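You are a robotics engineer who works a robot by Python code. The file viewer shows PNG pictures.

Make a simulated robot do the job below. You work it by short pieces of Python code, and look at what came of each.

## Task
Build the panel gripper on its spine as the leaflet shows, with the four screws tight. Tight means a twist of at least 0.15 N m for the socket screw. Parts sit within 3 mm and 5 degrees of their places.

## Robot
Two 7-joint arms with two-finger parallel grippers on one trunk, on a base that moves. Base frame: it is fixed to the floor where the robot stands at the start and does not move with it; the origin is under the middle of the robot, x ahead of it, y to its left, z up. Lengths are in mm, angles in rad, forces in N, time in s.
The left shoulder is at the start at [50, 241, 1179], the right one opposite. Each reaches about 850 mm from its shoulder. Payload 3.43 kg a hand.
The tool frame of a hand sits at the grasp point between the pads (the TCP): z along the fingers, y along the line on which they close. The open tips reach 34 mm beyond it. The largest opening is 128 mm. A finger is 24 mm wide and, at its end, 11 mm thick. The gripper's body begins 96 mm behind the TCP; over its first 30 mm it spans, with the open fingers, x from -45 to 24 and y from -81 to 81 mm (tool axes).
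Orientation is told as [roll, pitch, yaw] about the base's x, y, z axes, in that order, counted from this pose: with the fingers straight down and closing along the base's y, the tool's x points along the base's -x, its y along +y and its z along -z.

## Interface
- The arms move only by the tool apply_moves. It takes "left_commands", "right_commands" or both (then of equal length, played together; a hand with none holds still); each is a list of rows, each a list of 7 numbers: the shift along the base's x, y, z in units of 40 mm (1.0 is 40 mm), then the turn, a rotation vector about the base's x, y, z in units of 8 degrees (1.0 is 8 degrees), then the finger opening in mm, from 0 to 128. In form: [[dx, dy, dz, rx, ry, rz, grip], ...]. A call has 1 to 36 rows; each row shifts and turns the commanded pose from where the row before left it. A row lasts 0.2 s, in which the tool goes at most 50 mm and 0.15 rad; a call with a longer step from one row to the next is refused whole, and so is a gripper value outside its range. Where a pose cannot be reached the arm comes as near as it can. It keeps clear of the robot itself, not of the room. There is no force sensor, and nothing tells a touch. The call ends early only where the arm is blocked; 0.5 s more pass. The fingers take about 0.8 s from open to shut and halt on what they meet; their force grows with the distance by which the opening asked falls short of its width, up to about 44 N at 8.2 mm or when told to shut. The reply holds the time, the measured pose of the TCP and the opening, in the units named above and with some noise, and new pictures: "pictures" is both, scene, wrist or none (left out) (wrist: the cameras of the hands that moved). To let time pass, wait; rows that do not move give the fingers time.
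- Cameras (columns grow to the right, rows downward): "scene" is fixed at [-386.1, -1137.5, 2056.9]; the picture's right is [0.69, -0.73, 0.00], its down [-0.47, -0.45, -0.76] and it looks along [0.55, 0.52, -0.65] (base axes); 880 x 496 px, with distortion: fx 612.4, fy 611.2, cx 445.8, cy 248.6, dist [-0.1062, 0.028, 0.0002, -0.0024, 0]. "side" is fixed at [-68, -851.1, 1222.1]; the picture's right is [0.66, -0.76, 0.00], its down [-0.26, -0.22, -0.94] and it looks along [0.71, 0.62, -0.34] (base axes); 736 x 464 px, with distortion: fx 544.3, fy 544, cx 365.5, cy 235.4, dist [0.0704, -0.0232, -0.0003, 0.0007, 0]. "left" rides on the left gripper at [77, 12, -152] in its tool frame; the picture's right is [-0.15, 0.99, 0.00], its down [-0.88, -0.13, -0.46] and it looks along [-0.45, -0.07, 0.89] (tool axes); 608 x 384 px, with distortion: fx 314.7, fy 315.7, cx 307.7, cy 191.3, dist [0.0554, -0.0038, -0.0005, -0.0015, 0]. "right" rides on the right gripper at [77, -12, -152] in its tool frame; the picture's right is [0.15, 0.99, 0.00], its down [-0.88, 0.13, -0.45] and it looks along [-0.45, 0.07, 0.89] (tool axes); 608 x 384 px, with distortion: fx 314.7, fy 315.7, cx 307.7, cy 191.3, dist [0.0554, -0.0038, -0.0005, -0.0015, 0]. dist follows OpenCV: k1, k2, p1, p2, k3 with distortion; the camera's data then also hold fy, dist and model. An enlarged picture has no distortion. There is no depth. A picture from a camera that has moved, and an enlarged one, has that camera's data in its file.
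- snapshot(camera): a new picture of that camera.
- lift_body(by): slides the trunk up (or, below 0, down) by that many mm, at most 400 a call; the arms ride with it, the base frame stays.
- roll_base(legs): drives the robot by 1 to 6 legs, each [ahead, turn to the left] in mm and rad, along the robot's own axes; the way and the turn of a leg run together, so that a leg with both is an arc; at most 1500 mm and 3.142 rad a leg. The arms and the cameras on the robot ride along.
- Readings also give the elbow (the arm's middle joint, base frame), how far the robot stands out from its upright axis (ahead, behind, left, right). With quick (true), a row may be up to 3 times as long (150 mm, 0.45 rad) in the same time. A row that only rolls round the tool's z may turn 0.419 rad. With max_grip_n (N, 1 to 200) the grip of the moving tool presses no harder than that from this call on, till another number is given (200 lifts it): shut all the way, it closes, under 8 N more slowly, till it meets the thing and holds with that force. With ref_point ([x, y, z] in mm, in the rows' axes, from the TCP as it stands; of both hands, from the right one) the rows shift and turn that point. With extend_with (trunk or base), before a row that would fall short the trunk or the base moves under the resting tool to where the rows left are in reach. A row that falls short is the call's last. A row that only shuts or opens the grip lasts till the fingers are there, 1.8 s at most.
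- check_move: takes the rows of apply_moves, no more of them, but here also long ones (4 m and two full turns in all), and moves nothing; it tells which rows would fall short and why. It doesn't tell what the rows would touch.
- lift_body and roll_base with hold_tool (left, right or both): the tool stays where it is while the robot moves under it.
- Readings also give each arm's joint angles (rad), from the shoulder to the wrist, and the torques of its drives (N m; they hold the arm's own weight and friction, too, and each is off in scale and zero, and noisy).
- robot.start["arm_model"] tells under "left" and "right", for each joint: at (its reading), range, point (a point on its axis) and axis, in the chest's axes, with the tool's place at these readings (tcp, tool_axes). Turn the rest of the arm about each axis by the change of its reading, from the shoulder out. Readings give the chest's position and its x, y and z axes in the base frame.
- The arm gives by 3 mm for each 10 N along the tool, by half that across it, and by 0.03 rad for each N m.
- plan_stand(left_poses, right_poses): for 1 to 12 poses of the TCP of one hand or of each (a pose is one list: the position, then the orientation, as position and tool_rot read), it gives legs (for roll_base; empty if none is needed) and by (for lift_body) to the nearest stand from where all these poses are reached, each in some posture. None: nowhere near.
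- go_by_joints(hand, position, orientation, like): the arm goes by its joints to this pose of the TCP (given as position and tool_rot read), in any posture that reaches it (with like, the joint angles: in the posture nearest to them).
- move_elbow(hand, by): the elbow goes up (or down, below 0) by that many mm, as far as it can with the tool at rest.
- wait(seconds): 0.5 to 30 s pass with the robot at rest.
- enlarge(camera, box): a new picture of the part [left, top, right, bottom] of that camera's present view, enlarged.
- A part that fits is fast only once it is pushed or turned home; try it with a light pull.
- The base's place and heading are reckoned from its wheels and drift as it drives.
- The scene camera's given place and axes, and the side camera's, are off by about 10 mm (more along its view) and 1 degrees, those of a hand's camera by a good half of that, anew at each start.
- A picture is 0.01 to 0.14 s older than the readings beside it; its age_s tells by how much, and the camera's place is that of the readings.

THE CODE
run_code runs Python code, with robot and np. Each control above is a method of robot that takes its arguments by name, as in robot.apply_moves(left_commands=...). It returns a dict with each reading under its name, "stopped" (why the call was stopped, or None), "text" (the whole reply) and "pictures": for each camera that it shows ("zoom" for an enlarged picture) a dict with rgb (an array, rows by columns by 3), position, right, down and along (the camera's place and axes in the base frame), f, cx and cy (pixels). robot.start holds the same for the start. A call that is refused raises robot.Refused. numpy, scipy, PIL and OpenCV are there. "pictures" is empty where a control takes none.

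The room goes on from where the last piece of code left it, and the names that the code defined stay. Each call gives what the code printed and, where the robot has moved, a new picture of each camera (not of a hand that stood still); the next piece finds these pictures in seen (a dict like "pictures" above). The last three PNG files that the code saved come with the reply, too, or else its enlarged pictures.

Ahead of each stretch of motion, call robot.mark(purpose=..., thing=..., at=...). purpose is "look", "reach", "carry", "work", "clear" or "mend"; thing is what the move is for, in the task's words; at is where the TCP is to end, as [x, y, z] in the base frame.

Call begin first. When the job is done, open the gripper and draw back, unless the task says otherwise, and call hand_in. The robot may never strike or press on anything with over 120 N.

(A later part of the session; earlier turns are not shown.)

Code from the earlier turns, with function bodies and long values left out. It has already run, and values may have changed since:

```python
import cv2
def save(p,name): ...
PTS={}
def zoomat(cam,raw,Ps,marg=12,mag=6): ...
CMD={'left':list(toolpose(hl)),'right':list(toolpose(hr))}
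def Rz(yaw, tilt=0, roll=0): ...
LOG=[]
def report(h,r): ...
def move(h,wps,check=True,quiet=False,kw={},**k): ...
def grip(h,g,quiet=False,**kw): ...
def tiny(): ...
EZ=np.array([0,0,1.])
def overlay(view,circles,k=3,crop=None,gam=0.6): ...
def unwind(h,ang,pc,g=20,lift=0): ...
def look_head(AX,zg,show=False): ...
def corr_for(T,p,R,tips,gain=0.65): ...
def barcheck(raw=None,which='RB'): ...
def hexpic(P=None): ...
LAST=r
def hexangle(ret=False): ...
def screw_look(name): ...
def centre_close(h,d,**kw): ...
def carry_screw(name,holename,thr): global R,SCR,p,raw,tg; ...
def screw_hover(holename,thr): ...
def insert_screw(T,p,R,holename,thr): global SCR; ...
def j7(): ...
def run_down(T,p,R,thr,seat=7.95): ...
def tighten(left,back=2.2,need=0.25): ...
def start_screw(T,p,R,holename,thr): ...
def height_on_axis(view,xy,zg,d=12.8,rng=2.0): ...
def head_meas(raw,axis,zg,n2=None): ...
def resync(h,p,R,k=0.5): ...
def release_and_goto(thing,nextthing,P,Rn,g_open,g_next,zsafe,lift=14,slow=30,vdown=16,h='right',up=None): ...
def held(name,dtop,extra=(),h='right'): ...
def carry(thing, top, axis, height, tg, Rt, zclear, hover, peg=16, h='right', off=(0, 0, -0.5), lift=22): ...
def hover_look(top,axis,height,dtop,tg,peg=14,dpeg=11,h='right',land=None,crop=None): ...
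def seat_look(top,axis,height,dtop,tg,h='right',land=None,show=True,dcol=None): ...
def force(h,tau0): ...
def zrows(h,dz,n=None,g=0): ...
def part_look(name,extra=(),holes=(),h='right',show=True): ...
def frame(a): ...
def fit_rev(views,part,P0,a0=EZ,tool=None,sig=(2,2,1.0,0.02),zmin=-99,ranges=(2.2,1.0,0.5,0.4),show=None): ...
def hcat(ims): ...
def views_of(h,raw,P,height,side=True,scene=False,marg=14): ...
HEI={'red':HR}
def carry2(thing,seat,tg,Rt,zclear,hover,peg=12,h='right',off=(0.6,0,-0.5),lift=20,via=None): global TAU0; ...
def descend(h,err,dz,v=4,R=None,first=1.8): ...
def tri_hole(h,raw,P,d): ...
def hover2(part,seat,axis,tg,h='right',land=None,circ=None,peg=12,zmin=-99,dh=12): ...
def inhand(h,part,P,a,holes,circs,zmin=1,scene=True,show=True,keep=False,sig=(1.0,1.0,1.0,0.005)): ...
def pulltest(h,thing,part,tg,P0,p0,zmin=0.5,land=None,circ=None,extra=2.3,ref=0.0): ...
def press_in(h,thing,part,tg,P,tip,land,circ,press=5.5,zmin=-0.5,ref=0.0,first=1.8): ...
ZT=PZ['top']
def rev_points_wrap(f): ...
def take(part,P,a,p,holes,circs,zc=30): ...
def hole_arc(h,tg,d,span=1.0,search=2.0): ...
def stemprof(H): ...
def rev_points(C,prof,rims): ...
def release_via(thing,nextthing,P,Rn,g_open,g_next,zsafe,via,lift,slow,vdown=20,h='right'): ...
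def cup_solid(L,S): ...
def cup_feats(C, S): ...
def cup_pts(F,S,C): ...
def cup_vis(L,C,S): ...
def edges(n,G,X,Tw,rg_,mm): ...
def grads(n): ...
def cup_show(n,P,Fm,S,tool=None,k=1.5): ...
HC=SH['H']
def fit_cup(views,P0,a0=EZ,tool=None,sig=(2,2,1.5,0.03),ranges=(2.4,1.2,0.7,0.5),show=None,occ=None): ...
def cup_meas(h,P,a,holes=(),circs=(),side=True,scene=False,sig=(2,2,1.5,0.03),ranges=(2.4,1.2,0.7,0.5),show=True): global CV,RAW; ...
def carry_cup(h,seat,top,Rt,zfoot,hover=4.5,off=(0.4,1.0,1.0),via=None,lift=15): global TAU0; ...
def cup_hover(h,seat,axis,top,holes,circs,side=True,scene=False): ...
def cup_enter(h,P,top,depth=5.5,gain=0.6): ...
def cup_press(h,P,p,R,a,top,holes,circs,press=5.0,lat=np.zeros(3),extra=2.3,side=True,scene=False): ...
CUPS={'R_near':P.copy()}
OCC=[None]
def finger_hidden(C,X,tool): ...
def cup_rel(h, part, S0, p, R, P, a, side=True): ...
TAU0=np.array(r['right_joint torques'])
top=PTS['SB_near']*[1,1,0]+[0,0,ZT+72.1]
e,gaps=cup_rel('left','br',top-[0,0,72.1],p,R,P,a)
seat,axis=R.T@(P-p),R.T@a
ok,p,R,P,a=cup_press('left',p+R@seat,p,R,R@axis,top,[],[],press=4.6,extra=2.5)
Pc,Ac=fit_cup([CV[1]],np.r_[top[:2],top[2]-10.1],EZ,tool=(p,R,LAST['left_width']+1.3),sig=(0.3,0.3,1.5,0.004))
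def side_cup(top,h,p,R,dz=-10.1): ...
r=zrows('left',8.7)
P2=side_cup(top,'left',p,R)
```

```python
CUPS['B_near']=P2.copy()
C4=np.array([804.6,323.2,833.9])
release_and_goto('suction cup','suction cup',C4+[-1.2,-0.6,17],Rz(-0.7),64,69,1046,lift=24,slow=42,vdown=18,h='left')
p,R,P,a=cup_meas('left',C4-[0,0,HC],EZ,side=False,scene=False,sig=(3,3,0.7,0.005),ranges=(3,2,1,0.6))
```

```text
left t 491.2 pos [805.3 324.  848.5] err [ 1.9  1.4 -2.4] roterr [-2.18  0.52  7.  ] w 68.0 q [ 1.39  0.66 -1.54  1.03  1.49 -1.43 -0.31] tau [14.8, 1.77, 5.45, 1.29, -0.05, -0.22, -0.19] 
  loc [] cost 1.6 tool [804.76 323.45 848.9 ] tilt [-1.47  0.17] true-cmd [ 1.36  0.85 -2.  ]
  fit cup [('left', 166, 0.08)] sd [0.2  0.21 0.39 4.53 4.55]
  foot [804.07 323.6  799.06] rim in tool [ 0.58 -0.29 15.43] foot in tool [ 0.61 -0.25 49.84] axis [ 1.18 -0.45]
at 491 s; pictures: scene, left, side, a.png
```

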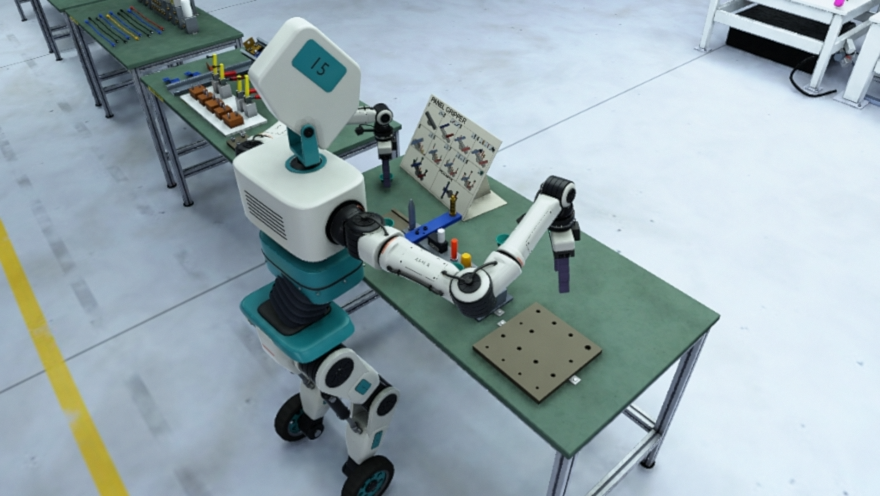

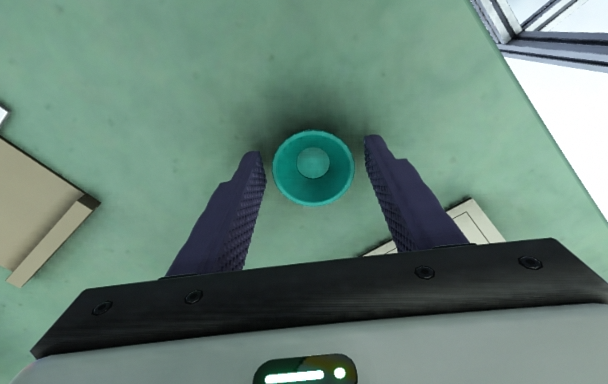

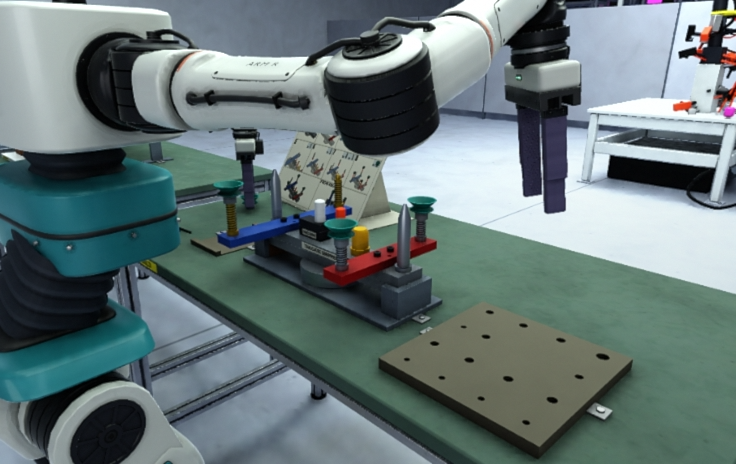

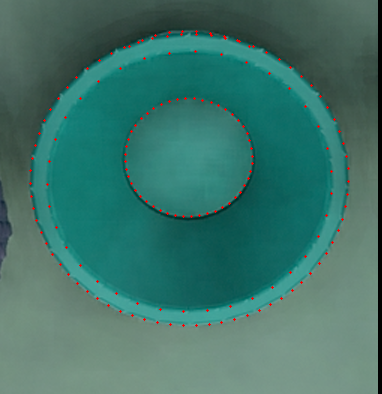

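```python
top=PTS['SB_far']*[1,1,0]+[0,0,ZT+72.1]; YB=-0.7
grip('left',0)
p,R,P,a=cup_meas('left',P,a,side=False,sig=(2,2,1,0.03))
seat,axis=R.T@(P-p),R.T@a
assert 47<LAST['left_width']<53 and np.linalg.norm(a[:2])<0.03
carry_cup('left',seat,top,Rz(YB),990,hover=5,off=(1.2,0.4,-1.5))
LB=['hdLn','hdLf','pinLT','whtT','redT']
p,R,P,a=cup_hover('left',seat,axis,top,[],LB)
e,gaps=cup_rel('left','br',top-[0,0,72.1],p,R,P,a)
```

```text
left t 492.3 pos [805.3 323.9 848.5] err [ 1.9  1.3 -2.4] roterr [ 0. -0.  0.] w 50.4 q [ 1.39  0.66 -1.54  1.03  1.49 -1.43 -0.32] tau [15.82, 1.35, 5.52, 1.44, 0.0, -0.2, -0.24] 
  loc [] cost 1.9 tool [804.44 324.17 848.78] tilt [-0.96  0.85] true-cmd [ 1.04  1.57 -2.12]
  fit cup [('left', 156, 0.08)] sd [ 0.41  0.4   0.53 10.28 10.7 ]
  foot [804.1  324.4  798.67] rim in tool [ 0.21 -0.03 15.69] foot in tool [ 0.37  0.   50.11] axis [ 4.04 -3.5 ]
left t 497.4 pos [ 743.7  -65.5 1019.4] err [-0.95  1.34 -1.2 ] roterr [-3.99 -3.18 -0.  ] w 50.4 q [ 1.69 -0.14 -1.47  0.86  1.6  -1.71  0.31] tau [15.73, 1.31, 4.43, -0.04, -0.03, -0.25, -0.22] 
  loc ['hdLf'] cost 2.3 tool [ 745.1   -65.75 1019.27] tilt [ 0.11 -5.94] true-cmd [ 0.45  1.08 -1.32]
  fit cup [('left', 156, 0.08), ('side', 128, 0.27)] sd [0.18 0.16 0.1  5.04 5.77]
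  foot [745.08 -65.81 969.58] rim in tool [ 0.41  0.01 15.28] foot in tool [ 0.27 -0.06 49.7 ] axis [-6.34  7.92]
  foot rel top [-0.49  0.38  5.59]
  fit br [('left', 47, 0.04)] sd [0.13 0.13 0.49 2.   2.  ]
  fit cup [('left', 156, 0.06)] sd [0.27 0.27 0.45 6.33 6.39]
   view left u [-0.73 -0.69] lat 0.71 full [-0.54 -0.47  5.6 ] stem-map [ 0.01  0.91 -0.  ]
  fit br [('side', 107, 0.08)] sd [0.61 0.59 0.23 1.78 1.8 ]
  fit cup [('side', 130, 0.14)] sd [0.7  0.67 0.22 4.52 4.74]
   view side u [ 0.69 -0.72] lat 0.08 full [-0.16 -0.26  5.43] stem-map [-0.05  0.41  0.37]
  offset [-0.46 -0.55]
at 497 s; pictures: scene, left, side, a.png, b.png, c.png
```

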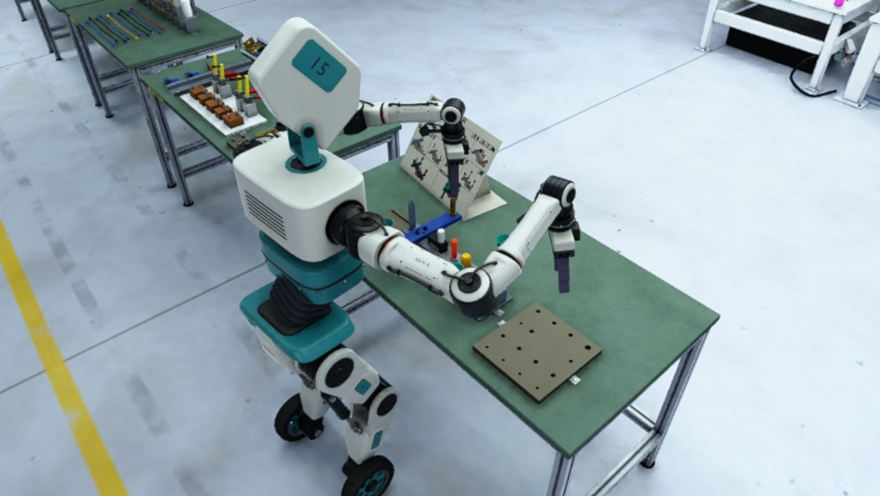

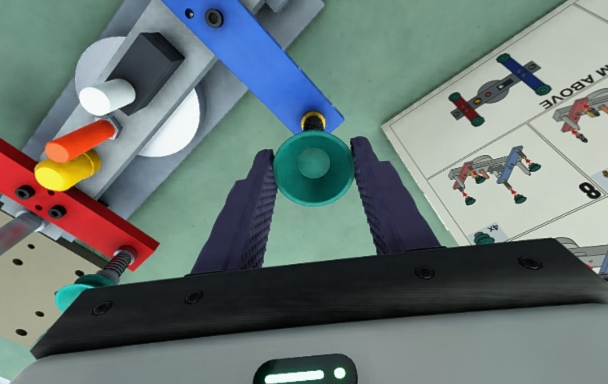

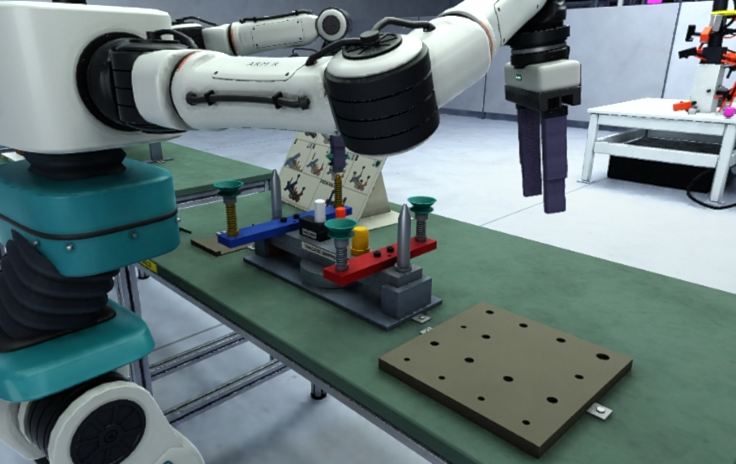

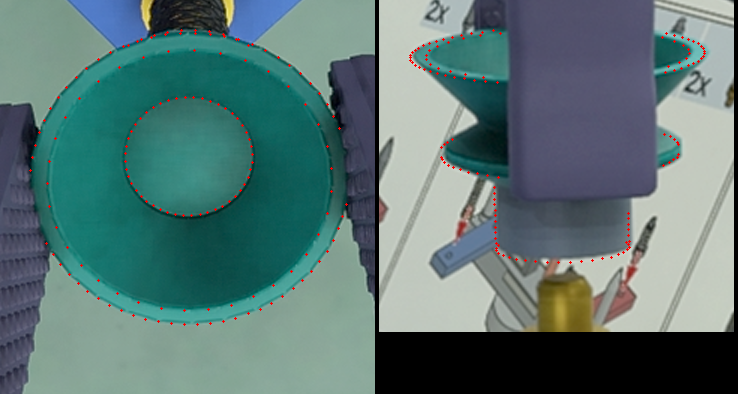

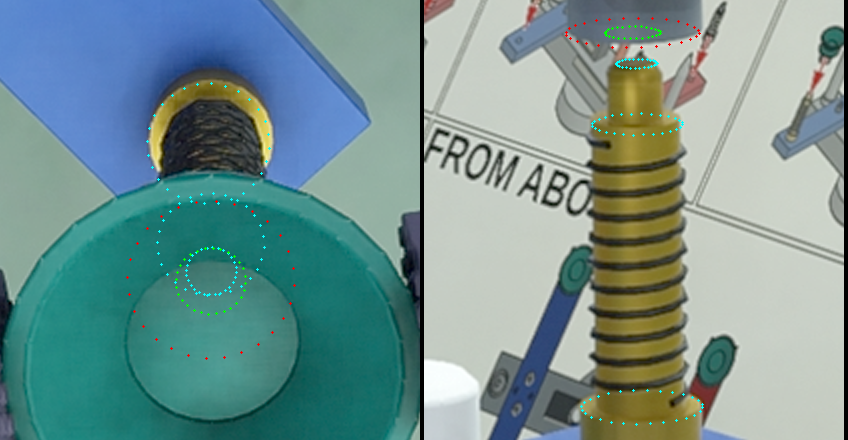

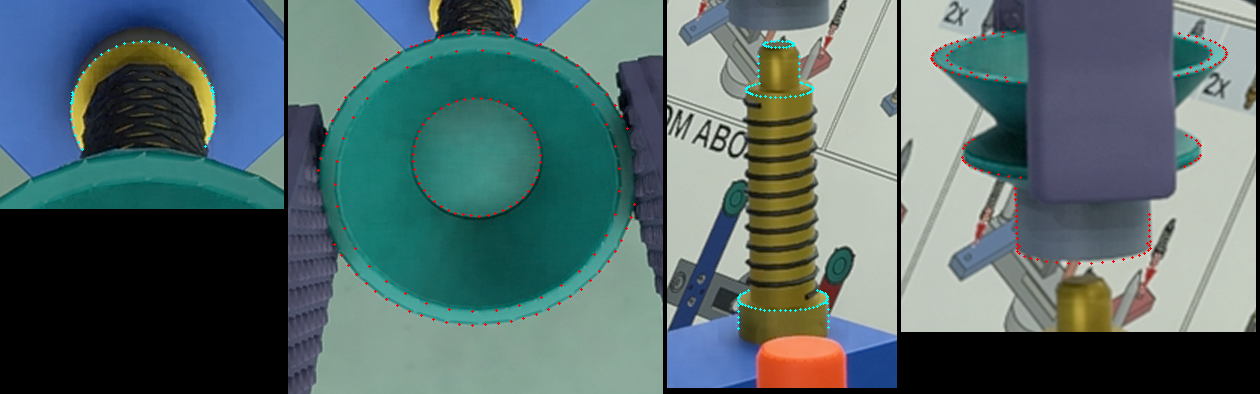

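```python
ref=LAST['left_position'][2]-CMD['left'][0][2]
F=cup_enter('left',np.r_[top[:2]+e,P[2]],top,depth=5.0,gain=0.65)
pp=np.array(LAST['left_position']); P1=side_cup(top,'left',pp,R,dz=-4.8)
if abs(F[2])<6 and (P1-top)[2]<-3.5:
    c,Rc=CMD['left']; rem=(P1-top)[2]+10.2
    robot.mark(purpose='work',thing='suction cup',at=[float(x) for x in pp-[0,0,rem]])
    move('left',[(c+[0,0,-rem-5.3],Rc,0,3.0)],ease=1); F=force('left',TAU0); print('press F',F)
    pp=np.array(LAST['left_position']); P1=side_cup(top,'left',pp,R)
    if (P1-top)[2]<-9.7 and F[2]<-8:
        r=zrows('left',5.3+2.6); report('left',r); print('pull F',force('left',TAU0))
        P2=side_cup(top,'left',np.array(LAST['left_position']),R); print('rise',P2[2]-P1[2])
```

```text
left t 498.6 pos [ 746.   -64.3 1009.2] err [ 1.05  2.18 -0.81] roterr [-4.75 -2.53 -2.  ] w 50.4 q [ 1.67 -0.14 -1.47  0.87  1.59 -1.69  0.31] tau [15.4, 1.93, 4.62, 0.49, -0.09, -0.17, -0.32] 
F [ 0.28 -0.17 -0.21]
  fit cup [('side', 127, 0.15)] sd [0.23 0.22 0.12 3.22 3.3 ]
  side only [-0.14  0.15 -3.73] [-1.02  1.62]
left t 499.8 pos [ 744.7  -64.7 1003.5] err [-0.25  1.78  5.27] roterr [-5.68 -8.29 -0.99] w 50.4 q [ 1.66 -0.14 -1.48  0.88  1.58 -1.68  0.32] tau [9.45, 1.9, 1.74, 0.44, -0.18, -0.17, -0.27] 
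press F [  0.65  -0.03 -12.57]
  fit cup [('side', 129, 0.14)] sd [0.23 0.22 0.12 3.22 3.25]
  side only [ -0.21   0.22 -10.16] [-1.56  1.21]
left t 500.9 pos [ 744.9  -64.8 1003.6] err [-0.05  1.68 -2.53] roterr [-3.99 -3.17 -3.  ] w 50.4 q [ 1.66 -0.14 -1.47  0.88  1.58 -1.69  0.32] tau [17.74, 1.36, 5.7, 0.15, -0.1, -0.41, -0.32] 
pull F [-0.29  0.54  4.83]
  fit cup [('side', 128, 0.14)] sd [0.23 0.22 0.12 3.19 3.27]
  side only [ -0.14   0.15 -10.06] [ 0.34 -0.6 ]
rise 0.09490574566552823
at 501 s; pictures: scene, left, side, a.png
```

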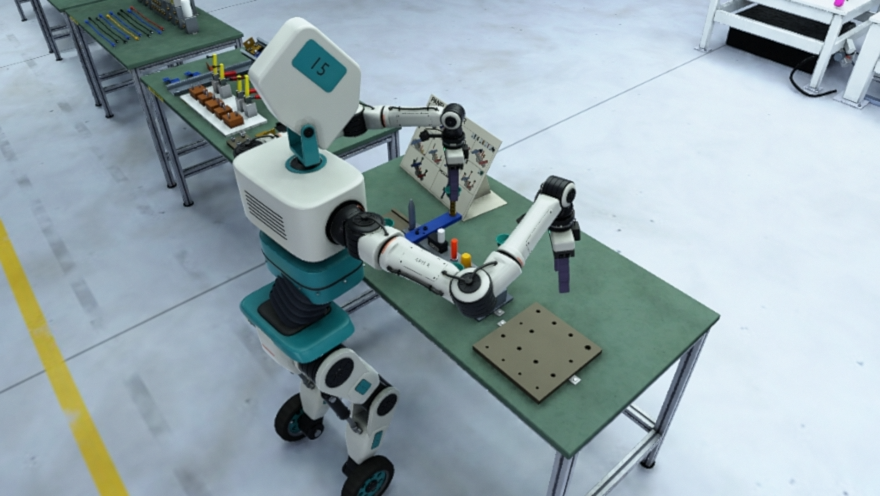

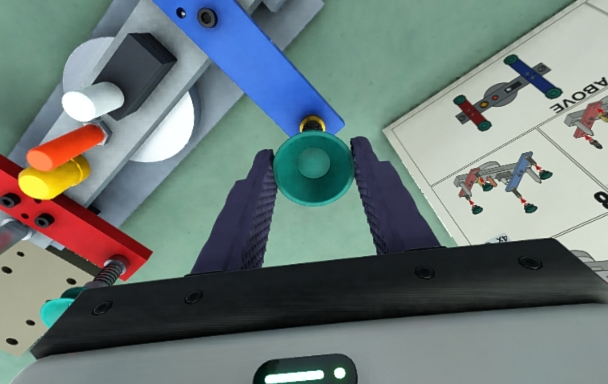

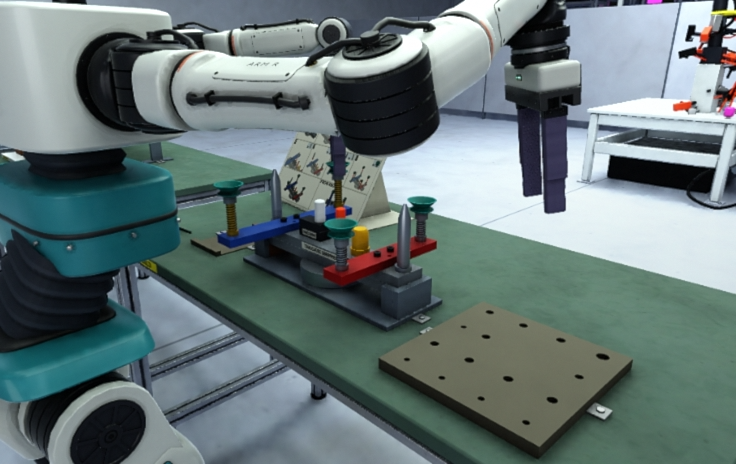

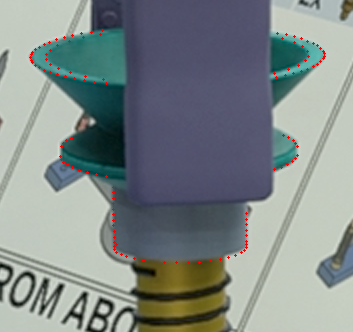

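```python
CUPS['B_far']=P2.copy()
lz=robot.enlarge(camera='left',box=[400,20,608,240])['pictures']['zoom']['rgb']
c,Rc=CMD['left']; park=np.array([620,300,1075.])
robot.mark(purpose='clear',thing='suction cup',at=[float(x) for x in park])
grip('left',68,True)
move('left',[(c+[0,0,26],Rc,68,18),([c[0],c[1],1075],Rc,68,28),(park,Rz(-0.3),68,36)],blend=[4,36],w=0.14)
fin=robot.enlarge(camera='side',box=[200,150,460,314])['pictures']['zoom']['rgb']
save(cv2.resize((255*(fin/255.)**0.8).astype(np.uint8),None,fx=1.6,fy=1.6,interpolation=cv2.INTER_CUBIC),'a.png')
lf=robot.enlarge(camera='scene',box=[390,88,520,228])['pictures']['zoom']['rgb']
save(cv2.resize(lf,None,fx=1.8,fy=1.8,interpolation=cv2.INTER_CUBIC),'b.png')
save(np.ascontiguousarray(lz[::-1,::-1]),'c.png')
```

```text
left t 505.6 pos [ 620.6  300.9 1073.8] err [ 0.6  0.9 -1.2] roterr [-4.94 -5.8  -1.01] w 68.3 q [ 1.8   1.1  -1.41  1.94  1.8  -1.86  0.58] tau [9.52, -1.58, 5.49, -0.32, -0.09, -0.34, -0.23]
at 506 s; pictures: scene, left, side, a.png, b.png, c.png
```

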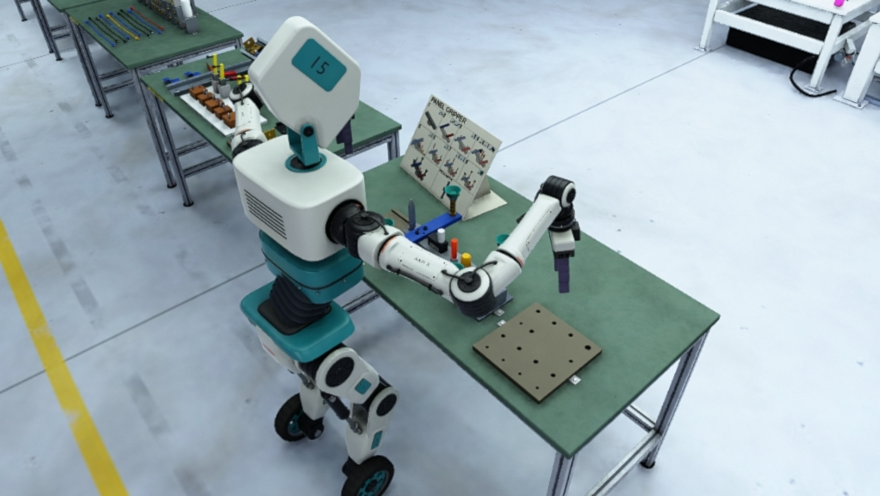

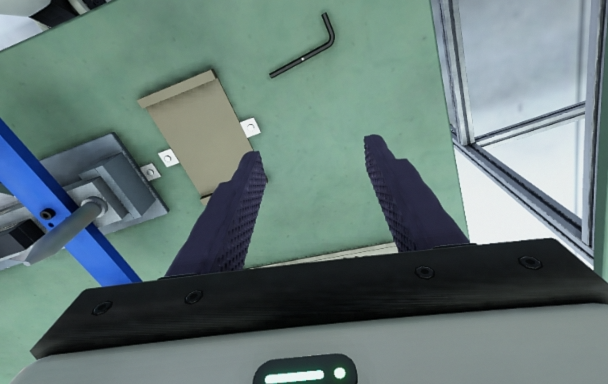

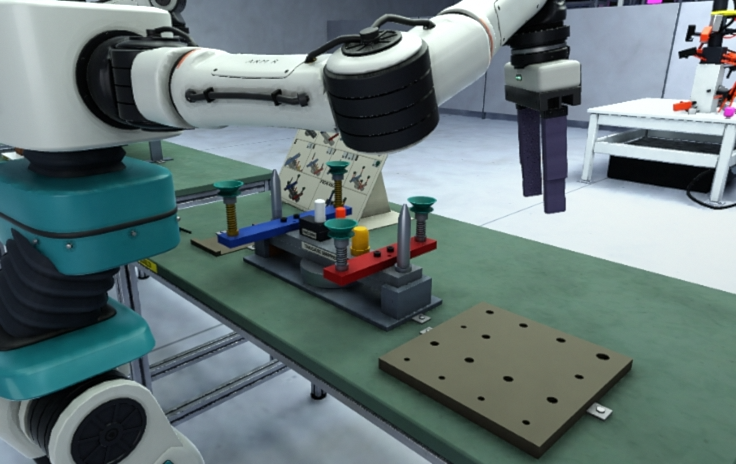

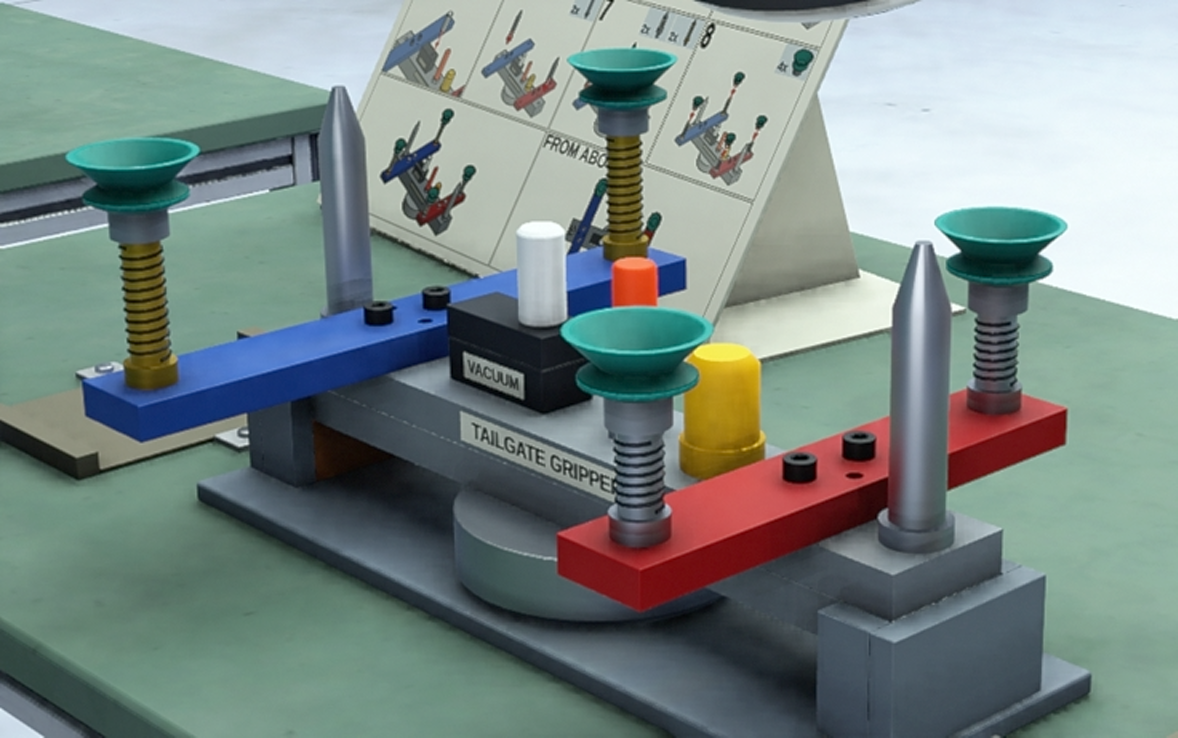

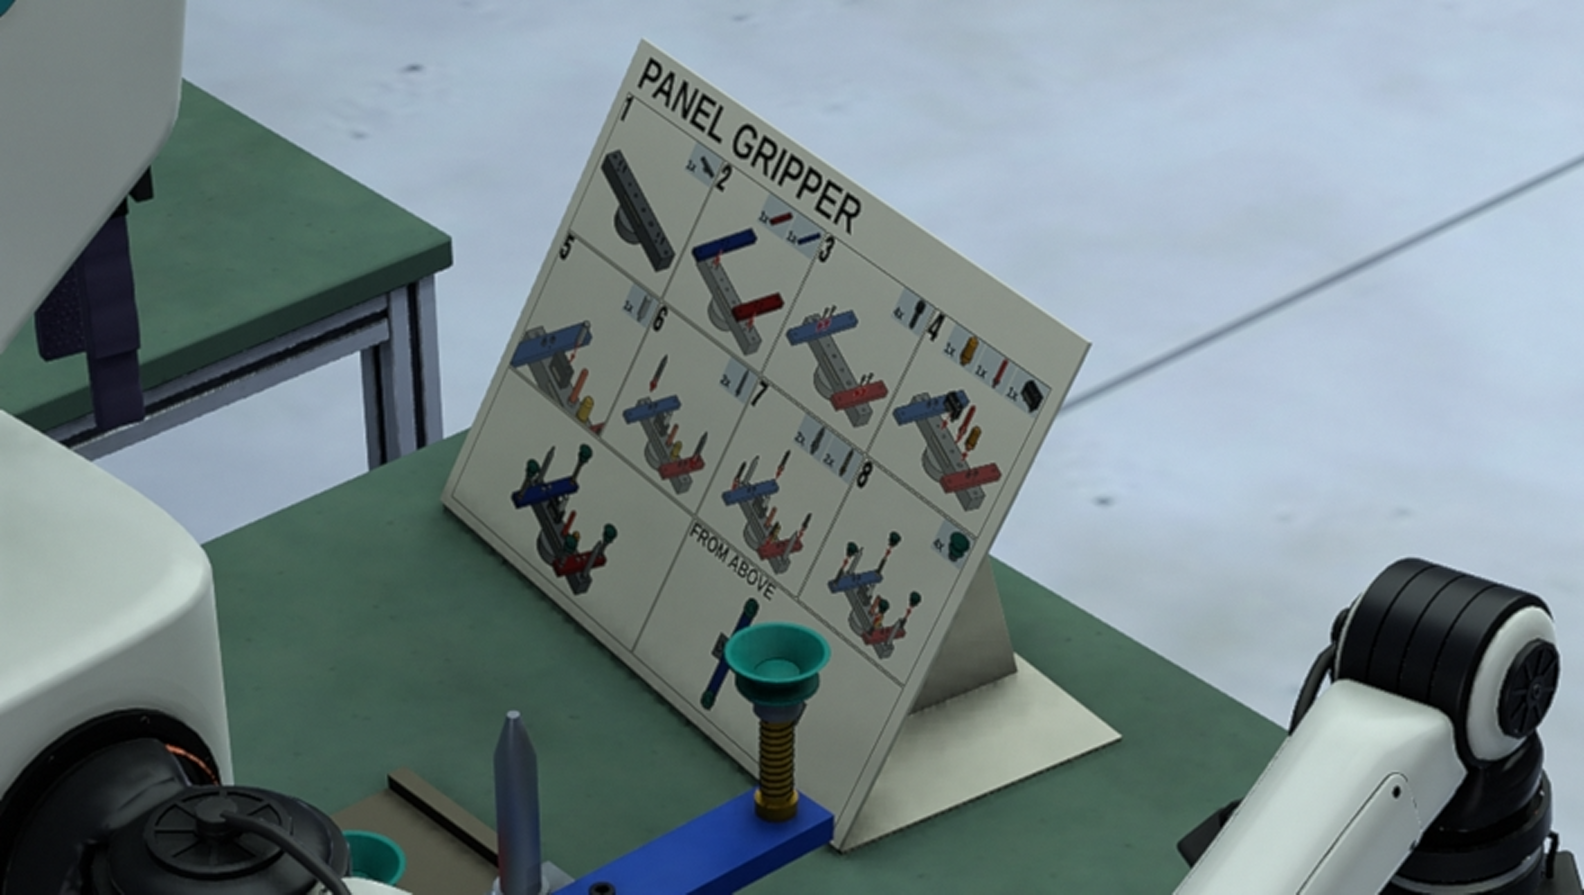

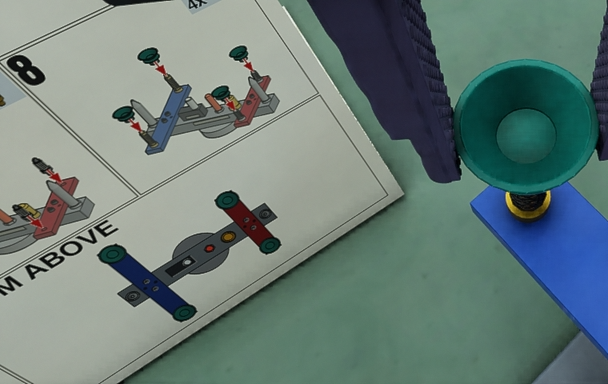

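```python
for k,H in [('R_near',50.1),('R_far',50.1),('B_near',72.1),('B_far',72.1)]:
    t=PTS['S'+k]*[1,1,0]+[0,0,ZT+H]; P0=t-[0,0,10.1]
    n=zoomat('side','raw0side',np.array([P0-[0,0,14],P0+[0,0,HC]]),marg=14,mag=6)
    Pc,Ac=fit_cup([n],P0,EZ,sig=(0.5,0.5,2,0.03)); print(k,Pc-t,'tilt deg %.2f'%np.degrees(np.linalg.norm(Ac[:2])))
tiny()
print(len(LOG))
for i,r in enumerate(LOG):
    for h in('right','left'):
        if h+'_position' in r:
            pp=np.array(r[h+'_position'])
            for s_ in['sLn','sLf','sRn','sRf']:
                if np.linalg.norm(pp[:2]-PTS[s_][:2])<5 and pp[2]<945 and r[h+'_width']<16:
                    print(i,h,s_,'t',r.get('time'),'z %.1f'%pp[2],'w',r[h+'_width'],'q7 %.2f'%r[h+'_joint angles'][6],'tau7',r[h+'_joint torques'][6])
```

```text
fit cup [('side', 187, 0.08)] sd [0.37 0.35 0.18 3.88 3.88]
R_near [ 0.03 -0.05 -8.84] tilt deg 0.28
  fit cup [('side', 188, 0.09)] sd [0.41 0.3  0.16 3.91 3.87]
R_far [ 0.1  -0.14 -8.92] tilt deg 0.14
  fit cup [('side', 188, 0.09)] sd [0.3  0.41 0.15 3.77 3.69]
B_near [  0.05  -0.04 -10.24] tilt deg 0.18
  fit cup [('side', 185, 0.14)] sd [0.37 0.35 0.13 4.01 4.16]
B_far [ -0.18   0.19 -10.2 ] tilt deg 0.07
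199
18 right sRn t None z 929.9 w 11.6 q7 -2.80 tau7 -0.09
19 right sRn t None z 929.4 w 11.5 q7 2.80 tau7 -0.01
21 right sRn t None z 928.8 w 11.9 q7 2.81 tau7 0.0
23 right sRn t None z 927.1 w 11.6 q7 2.80 tau7 0.0
25 right sRn t None z 925.7 w 11.5 q7 2.81 tau7 0.02
27 right sRn t None z 927.2 w 11.7 q7 2.81 tau7 -0.01
29 right sRn t None z 926.0 w 11.1 q7 -2.81 tau7 -0.02
30 right sRn t None z 925.9 w 11.1 q7 -2.40 tau7 0.15
31 right sRn t None z 925.9 w 11.8 q7 -2.00 tau7 0.24
32 right sRn t None z 926.1 w 11.9 q7 -1.59 tau7 -0.15
33 right sRn t None z 926.1 w 11.9 q7 -1.57 tau7 0.09
34 right sRn t None z 926.2 w 11.7 q7 -1.51 tau7 0.1
35 right sRn t None z 926.2 w 11.6 q7 -1.45 tau7 0.13
36 right sRn t None z 926.2 w 11.2 q7 -1.34 tau7 0.14
37 right sRn t None z 926.3 w 11.2 q7 -1.22 tau7 0.18
38 right sRn t None z 926.4 w 11.2 q7 -1.09 tau7 0.18
39 right sRn t None z 926.5 w 11.6 q7 -0.97 tau7 0.19
40 right sRn t None z 926.5 w 11.9 q7 -0.85 tau7 0.32
45 right sRf t None z 927.6 w 11.8 q7 -2.88 tau7 -0.07
46 right sRf t None z 928.0 w 11.7 q7 2.90 tau7 0.01
48 right sRf t None z 927.8 w 11.6 q7 2.91 tau7 0.03
50 right sRf t None z 927.4 w 11.7 q7 2.92 tau7 -0.05
52 right sRf t None z 925.0 w 11.8 q7 2.91 tau7 -0.11
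54 right sRf t None z 926.7 w 11.1 q7 2.90 tau7 0.13
56 right sRf t None z 927.3 w 12.1 q7 1.30 tau7 0.19
57 right sRf t None z 927.3 w 12.0 q7 1.41 tau7 0.06
58 right sRf t None z 927.4 w 11.5 q7 1.53 tau7 0.08
59 right sRf t None z 927.5 w 11.7 q7 1.66 tau7 0.11
60 right sRf t None z 927.6 w 11.3 q7 1.78 tau7 0.14
61 right sRf t None z 927.6 w 11.4 q7 1.89 tau7 0.2
62 right sRf t None z 927.7 w 11.4 q7 2.01 tau7 0.2
63 right sRf t None z 927.7 w 12.0 q7 2.14 tau7 0.31
68 right sLn t None z 929.3 w 12.0 q7 -2.87 tau7 -0.09
69 right sLn t None z 926.1 w 11.9 q7 2.89 tau7 0.03
71 right sLn t None z 926.2 w 11.4 q7 2.90 tau7 0.02
73 right sLn t None z 927.8 w 11.9 q7 2.90 tau7 -0.02
75 right sLn t None z 927.7 w 11.6 q7 2.90 tau7 -0.02
77 right sLn t None z 926.9 w 11.6 q7 2.90 tau7 0.12
79 right sLn t None z 927.8 w 12.1 q7 1.60 tau7 0.11
80 right sLn t None z 927.8 w 11.8 q7 1.71 tau7 0.09
81 right sLn t None z 927.8 w 11.6 q7 1.83 tau7 0.12
82 right sLn t None z 927.8 w 11.3 q7 1.95 tau7 0.19
83 right sLn t None z 927.8 w 11.3 q7 2.07 tau7 0.16
84 right sLn t None z 927.8 w 11.4 q7 2.19 tau7 0.28
89 right sLf t None z 929.2 w 12.0 q7 -2.88 tau7 -0.06
90 right sLf t None z 929.5 w 12.0 q7 2.88 tau7 0.01
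92 right sLf t None z 928.5 w 11.4 q7 2.90 tau7 0.0
94 right sLf t None z 925.9 w 12.0 q7 2.89 tau7 -0.01
96 right sLf t None z 926.4 w 11.3 q7 2.89 tau7 -0.03
98 right sLf t None z 927.8 w 11.2 q7 2.89 tau7 0.15
100 right sLf t None z 927.0 w 12.0 q7 1.30 tau7 0.28
at 506 s; pictures: none, as the robot has not moved
```

```python
sh=[]
for k,H,part in [('R_near',50.1,'sv'),('R_far',50.1,'sv'),('B_near',72.1,'br')]:
    t=PTS['S'+k]*[1,1,0]+[0,0,ZT+H]
    for dz in(-10.1,-11.0,-8.9):
        P0=t+[0,0,dz]
        n=zoomat('side','raw0side',np.array([P0-[0,0,14],P0+[0,0,HC]]),marg=14,mag=6); s_=[]
        Pc,Ac=fit_cup([n],P0,EZ,sig=(0.5,0.5,2,0.03),show=s_); print(k,dz,Pc-t)
    sh+=s_
    S0=t-[0,0,H]; n=zoomat('side','raw0side',np.array([S0,t]),marg=14,mag=6); OCC[0]=(Pc,frame(Ac))
    Ps,As=fit_rev([n],part,S0,EZ,sig=(0.5,0.5,2,0.004),zmin=-0.5,show=sh); OCC[0]=None; print('  stem',Ps-S0)
save(hcat(sh[:4]),'a.png')
n=zoomat('side','raw0side',np.array([PTS['hdRn'],PTS['hdRf'],PTS['pinR']]),mag=6)
save(overlay(n,[(PTS['hdRn'],12.8),(PTS['hdRf'],12.8),(PTS['pinR']+[0,0,7],27.8),(PTS['pinRT'],6),(PTS['yelT'],21.9)],2),'b.png')
```

```text
fit cup [('side', 188, 0.08)] sd [0.37 0.35 0.18 3.88 3.88]
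R_near -10.1 [ 0.03 -0.05 -8.84]
  fit cup [('side', 187, 0.09)] sd [0.37 0.35 0.18 3.91 3.94]
R_near -11.0 [ 0.03 -0.03 -8.87]
  fit cup [('side', 189, 0.09)] sd [0.37 0.35 0.18 3.89 3.94]
R_near -8.9 [-0.03 -0.04 -8.87]
  fit sv [('side', 80, 0.05)] sd [0.36 0.35 0.23 3.81 3.84]
  stem [ 0.03 -0.06  0.16]
  fit cup [('side', 188, 0.09)] sd [0.41 0.3  0.16 3.91 3.87]
R_far -10.1 [ 0.1  -0.14 -8.92]
  fit cup [('side', 188, 0.09)] sd [0.41 0.29 0.16 3.83 3.89]
R_far -11.0 [ 0.09 -0.09 -8.96]
  fit cup [('side', 188, 0.09)] sd [0.41 0.29 0.16 3.81 3.91]
R_far -8.9 [ 0.06 -0.11 -8.92]
  fit sv [('side', 81, 0.06)] sd [0.41 0.29 0.2  3.8  3.86]
  stem [ 0.04 -0.08  0.23]
  fit cup [('side', 188, 0.09)] sd [0.3  0.41 0.15 3.77 3.71]
B_near -10.1 [  0.05  -0.04 -10.24]
  fit cup [('side', 188, 0.09)] sd [0.3  0.41 0.14 3.74 3.74]
B_near -11.0 [  0.05  -0.03 -10.18]
  fit cup [('side', 188, 0.09)] sd [0.3  0.41 0.15 3.74 3.69]
B_near -8.9 [  0.04  -0.05 -10.23]
  fit br [('side', 80, 0.07)] sd [0.29 0.41 0.19 3.83 3.79]
  stem [0.01 0.03 0.11]
at 506 s; pictures: a.png, b.png
```

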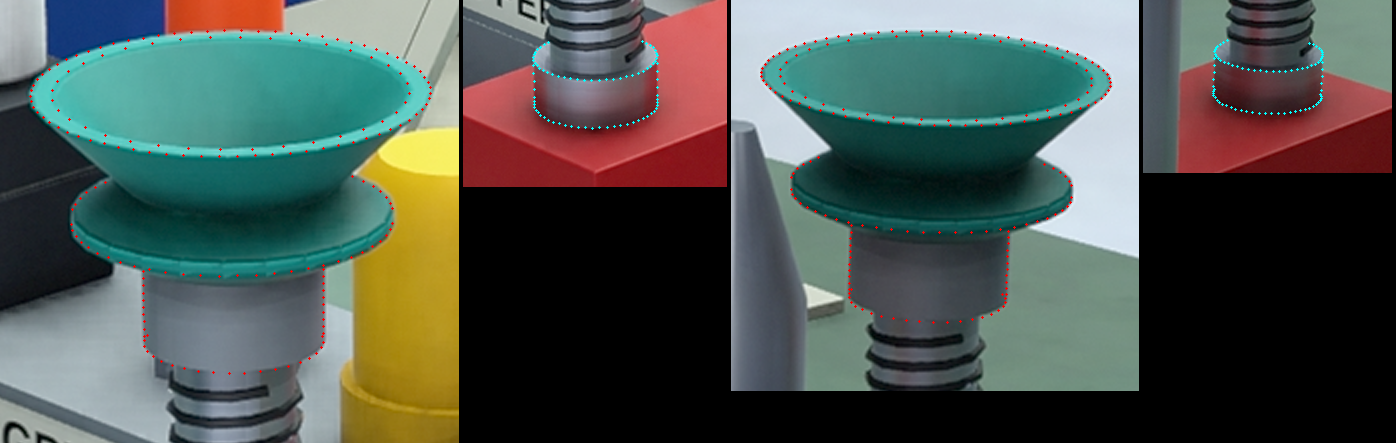

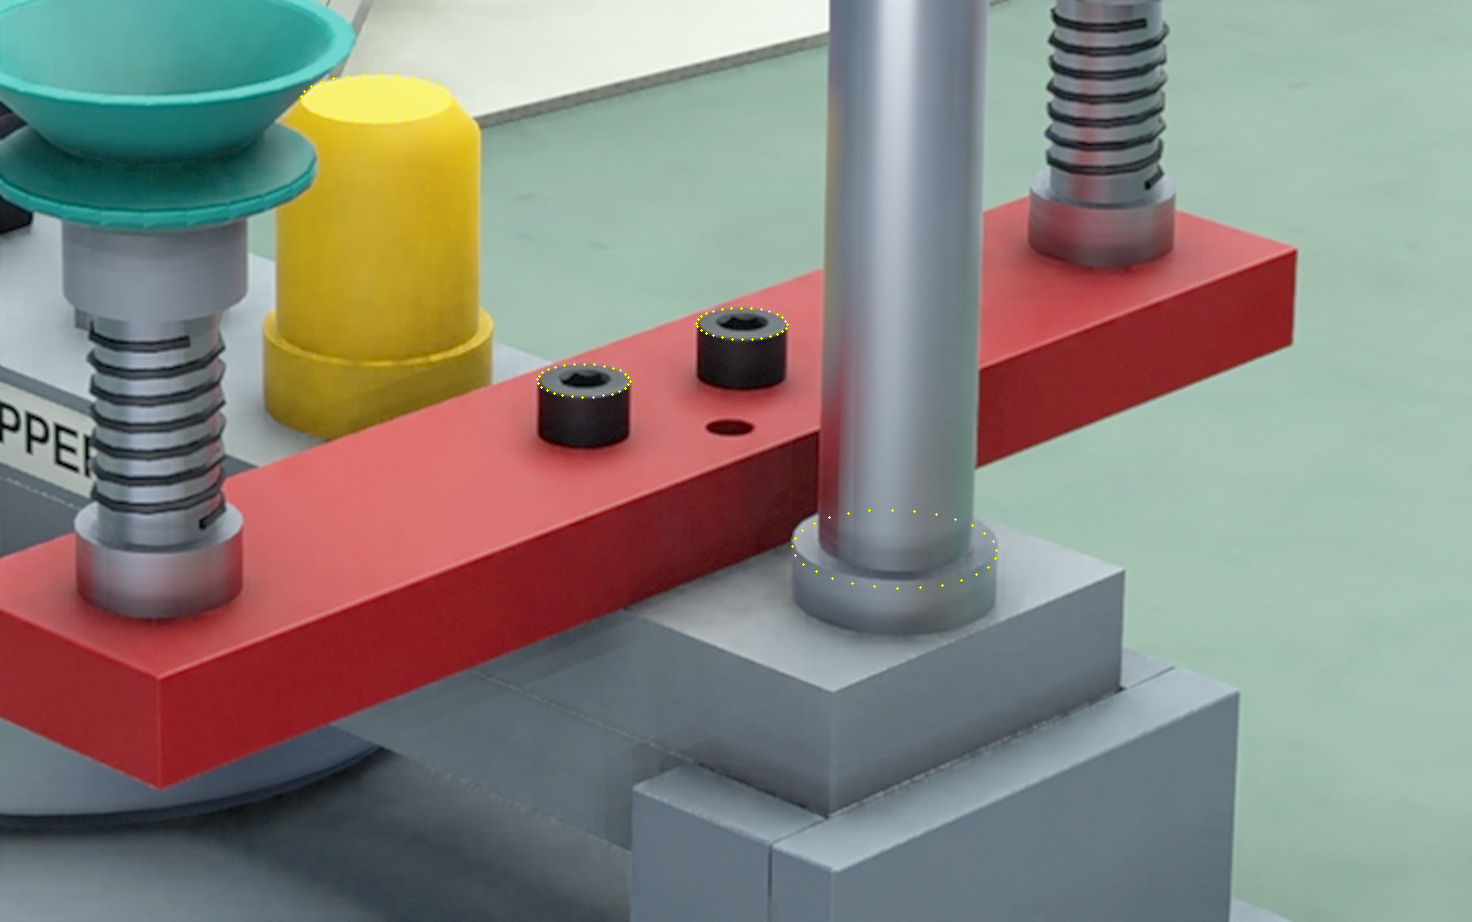

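```python
sh=[]
for name,part,S0,zmin in [('pinL','pin',PTS['pinL'],30),('pinR','pin',PTS['pinR'],-0.5),('wht','wht',PTS['VH'],-0.5),('red','red',PTS['hred'],58),('brF','br',PTS['SB_far']*[1,1,0]+[0,0,ZT],-0.5)]:
    H=HEI[part]; vs=[zoomat('side','raw0side',np.array([S0,S0+[0,0,H]]),marg=8,mag=6)]
    if name=='brF': OCC[0]=(CUPS['B_far'],np.eye(3))
    Ps,As=fit_rev(vs,part,S0,EZ,sig=(0.3,0.3,2,0.003),zmin=zmin,show=sh); OCC[0]=None; print(name,Ps-S0)
save(hcat(sh),'a.png')
n=zoomat('scene','raw0scene',np.array([PTS['yelT'],PTS['whtT'],PTS['hdLn']]),mag=6)
save(overlay(n,[(PTS['yelT'],21.9,(0,0,255)),(PTS['redT'],14.8),(PTS['whtT'],16.4,(0,0,255)),(PTS['hdLn'],12.8),(PTS['hdLf'],12.8)],1.6),'b.png')
n=zoomat('side','raw0side',np.array([PTS['whtT'],PTS['hdLn'],PTS['vh']]),mag=6)
save(overlay(n,[(PTS['redT'],14.8),(PTS['whtT'],16.4,(0,0,255)),(PTS['hdLn'],12.8),(PTS['hdLf'],12.8)],1.8),'c.png')
```

```text
fit pin [('side', 156, 0.07)] sd [0.21 0.24 0.14 2.48 2.21]
pinL [-0.12  0.08 -0.14]
  fit pin [('side', 263, 0.06)] sd [0.23 0.18 0.14 1.8  2.26]
pinR [ 0.03  0.   -0.03]
  fit wht [('side', 88, 0.06)] sd [0.22 0.22 0.14 2.81 2.79]
wht [ 0.34 -0.33  1.45]
  fit red [('side', 59, 0.15)] sd [0.25 0.24 0.16 2.75 2.77]
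red [ 0.06 -0.08 -0.01]
  fit br [('side', 70, 0.07)] sd [0.23 0.22 0.12 2.91 2.92]
brF [-0.17  0.18  0.45]
at 506 s; pictures: a.png, b.png, c.png
```

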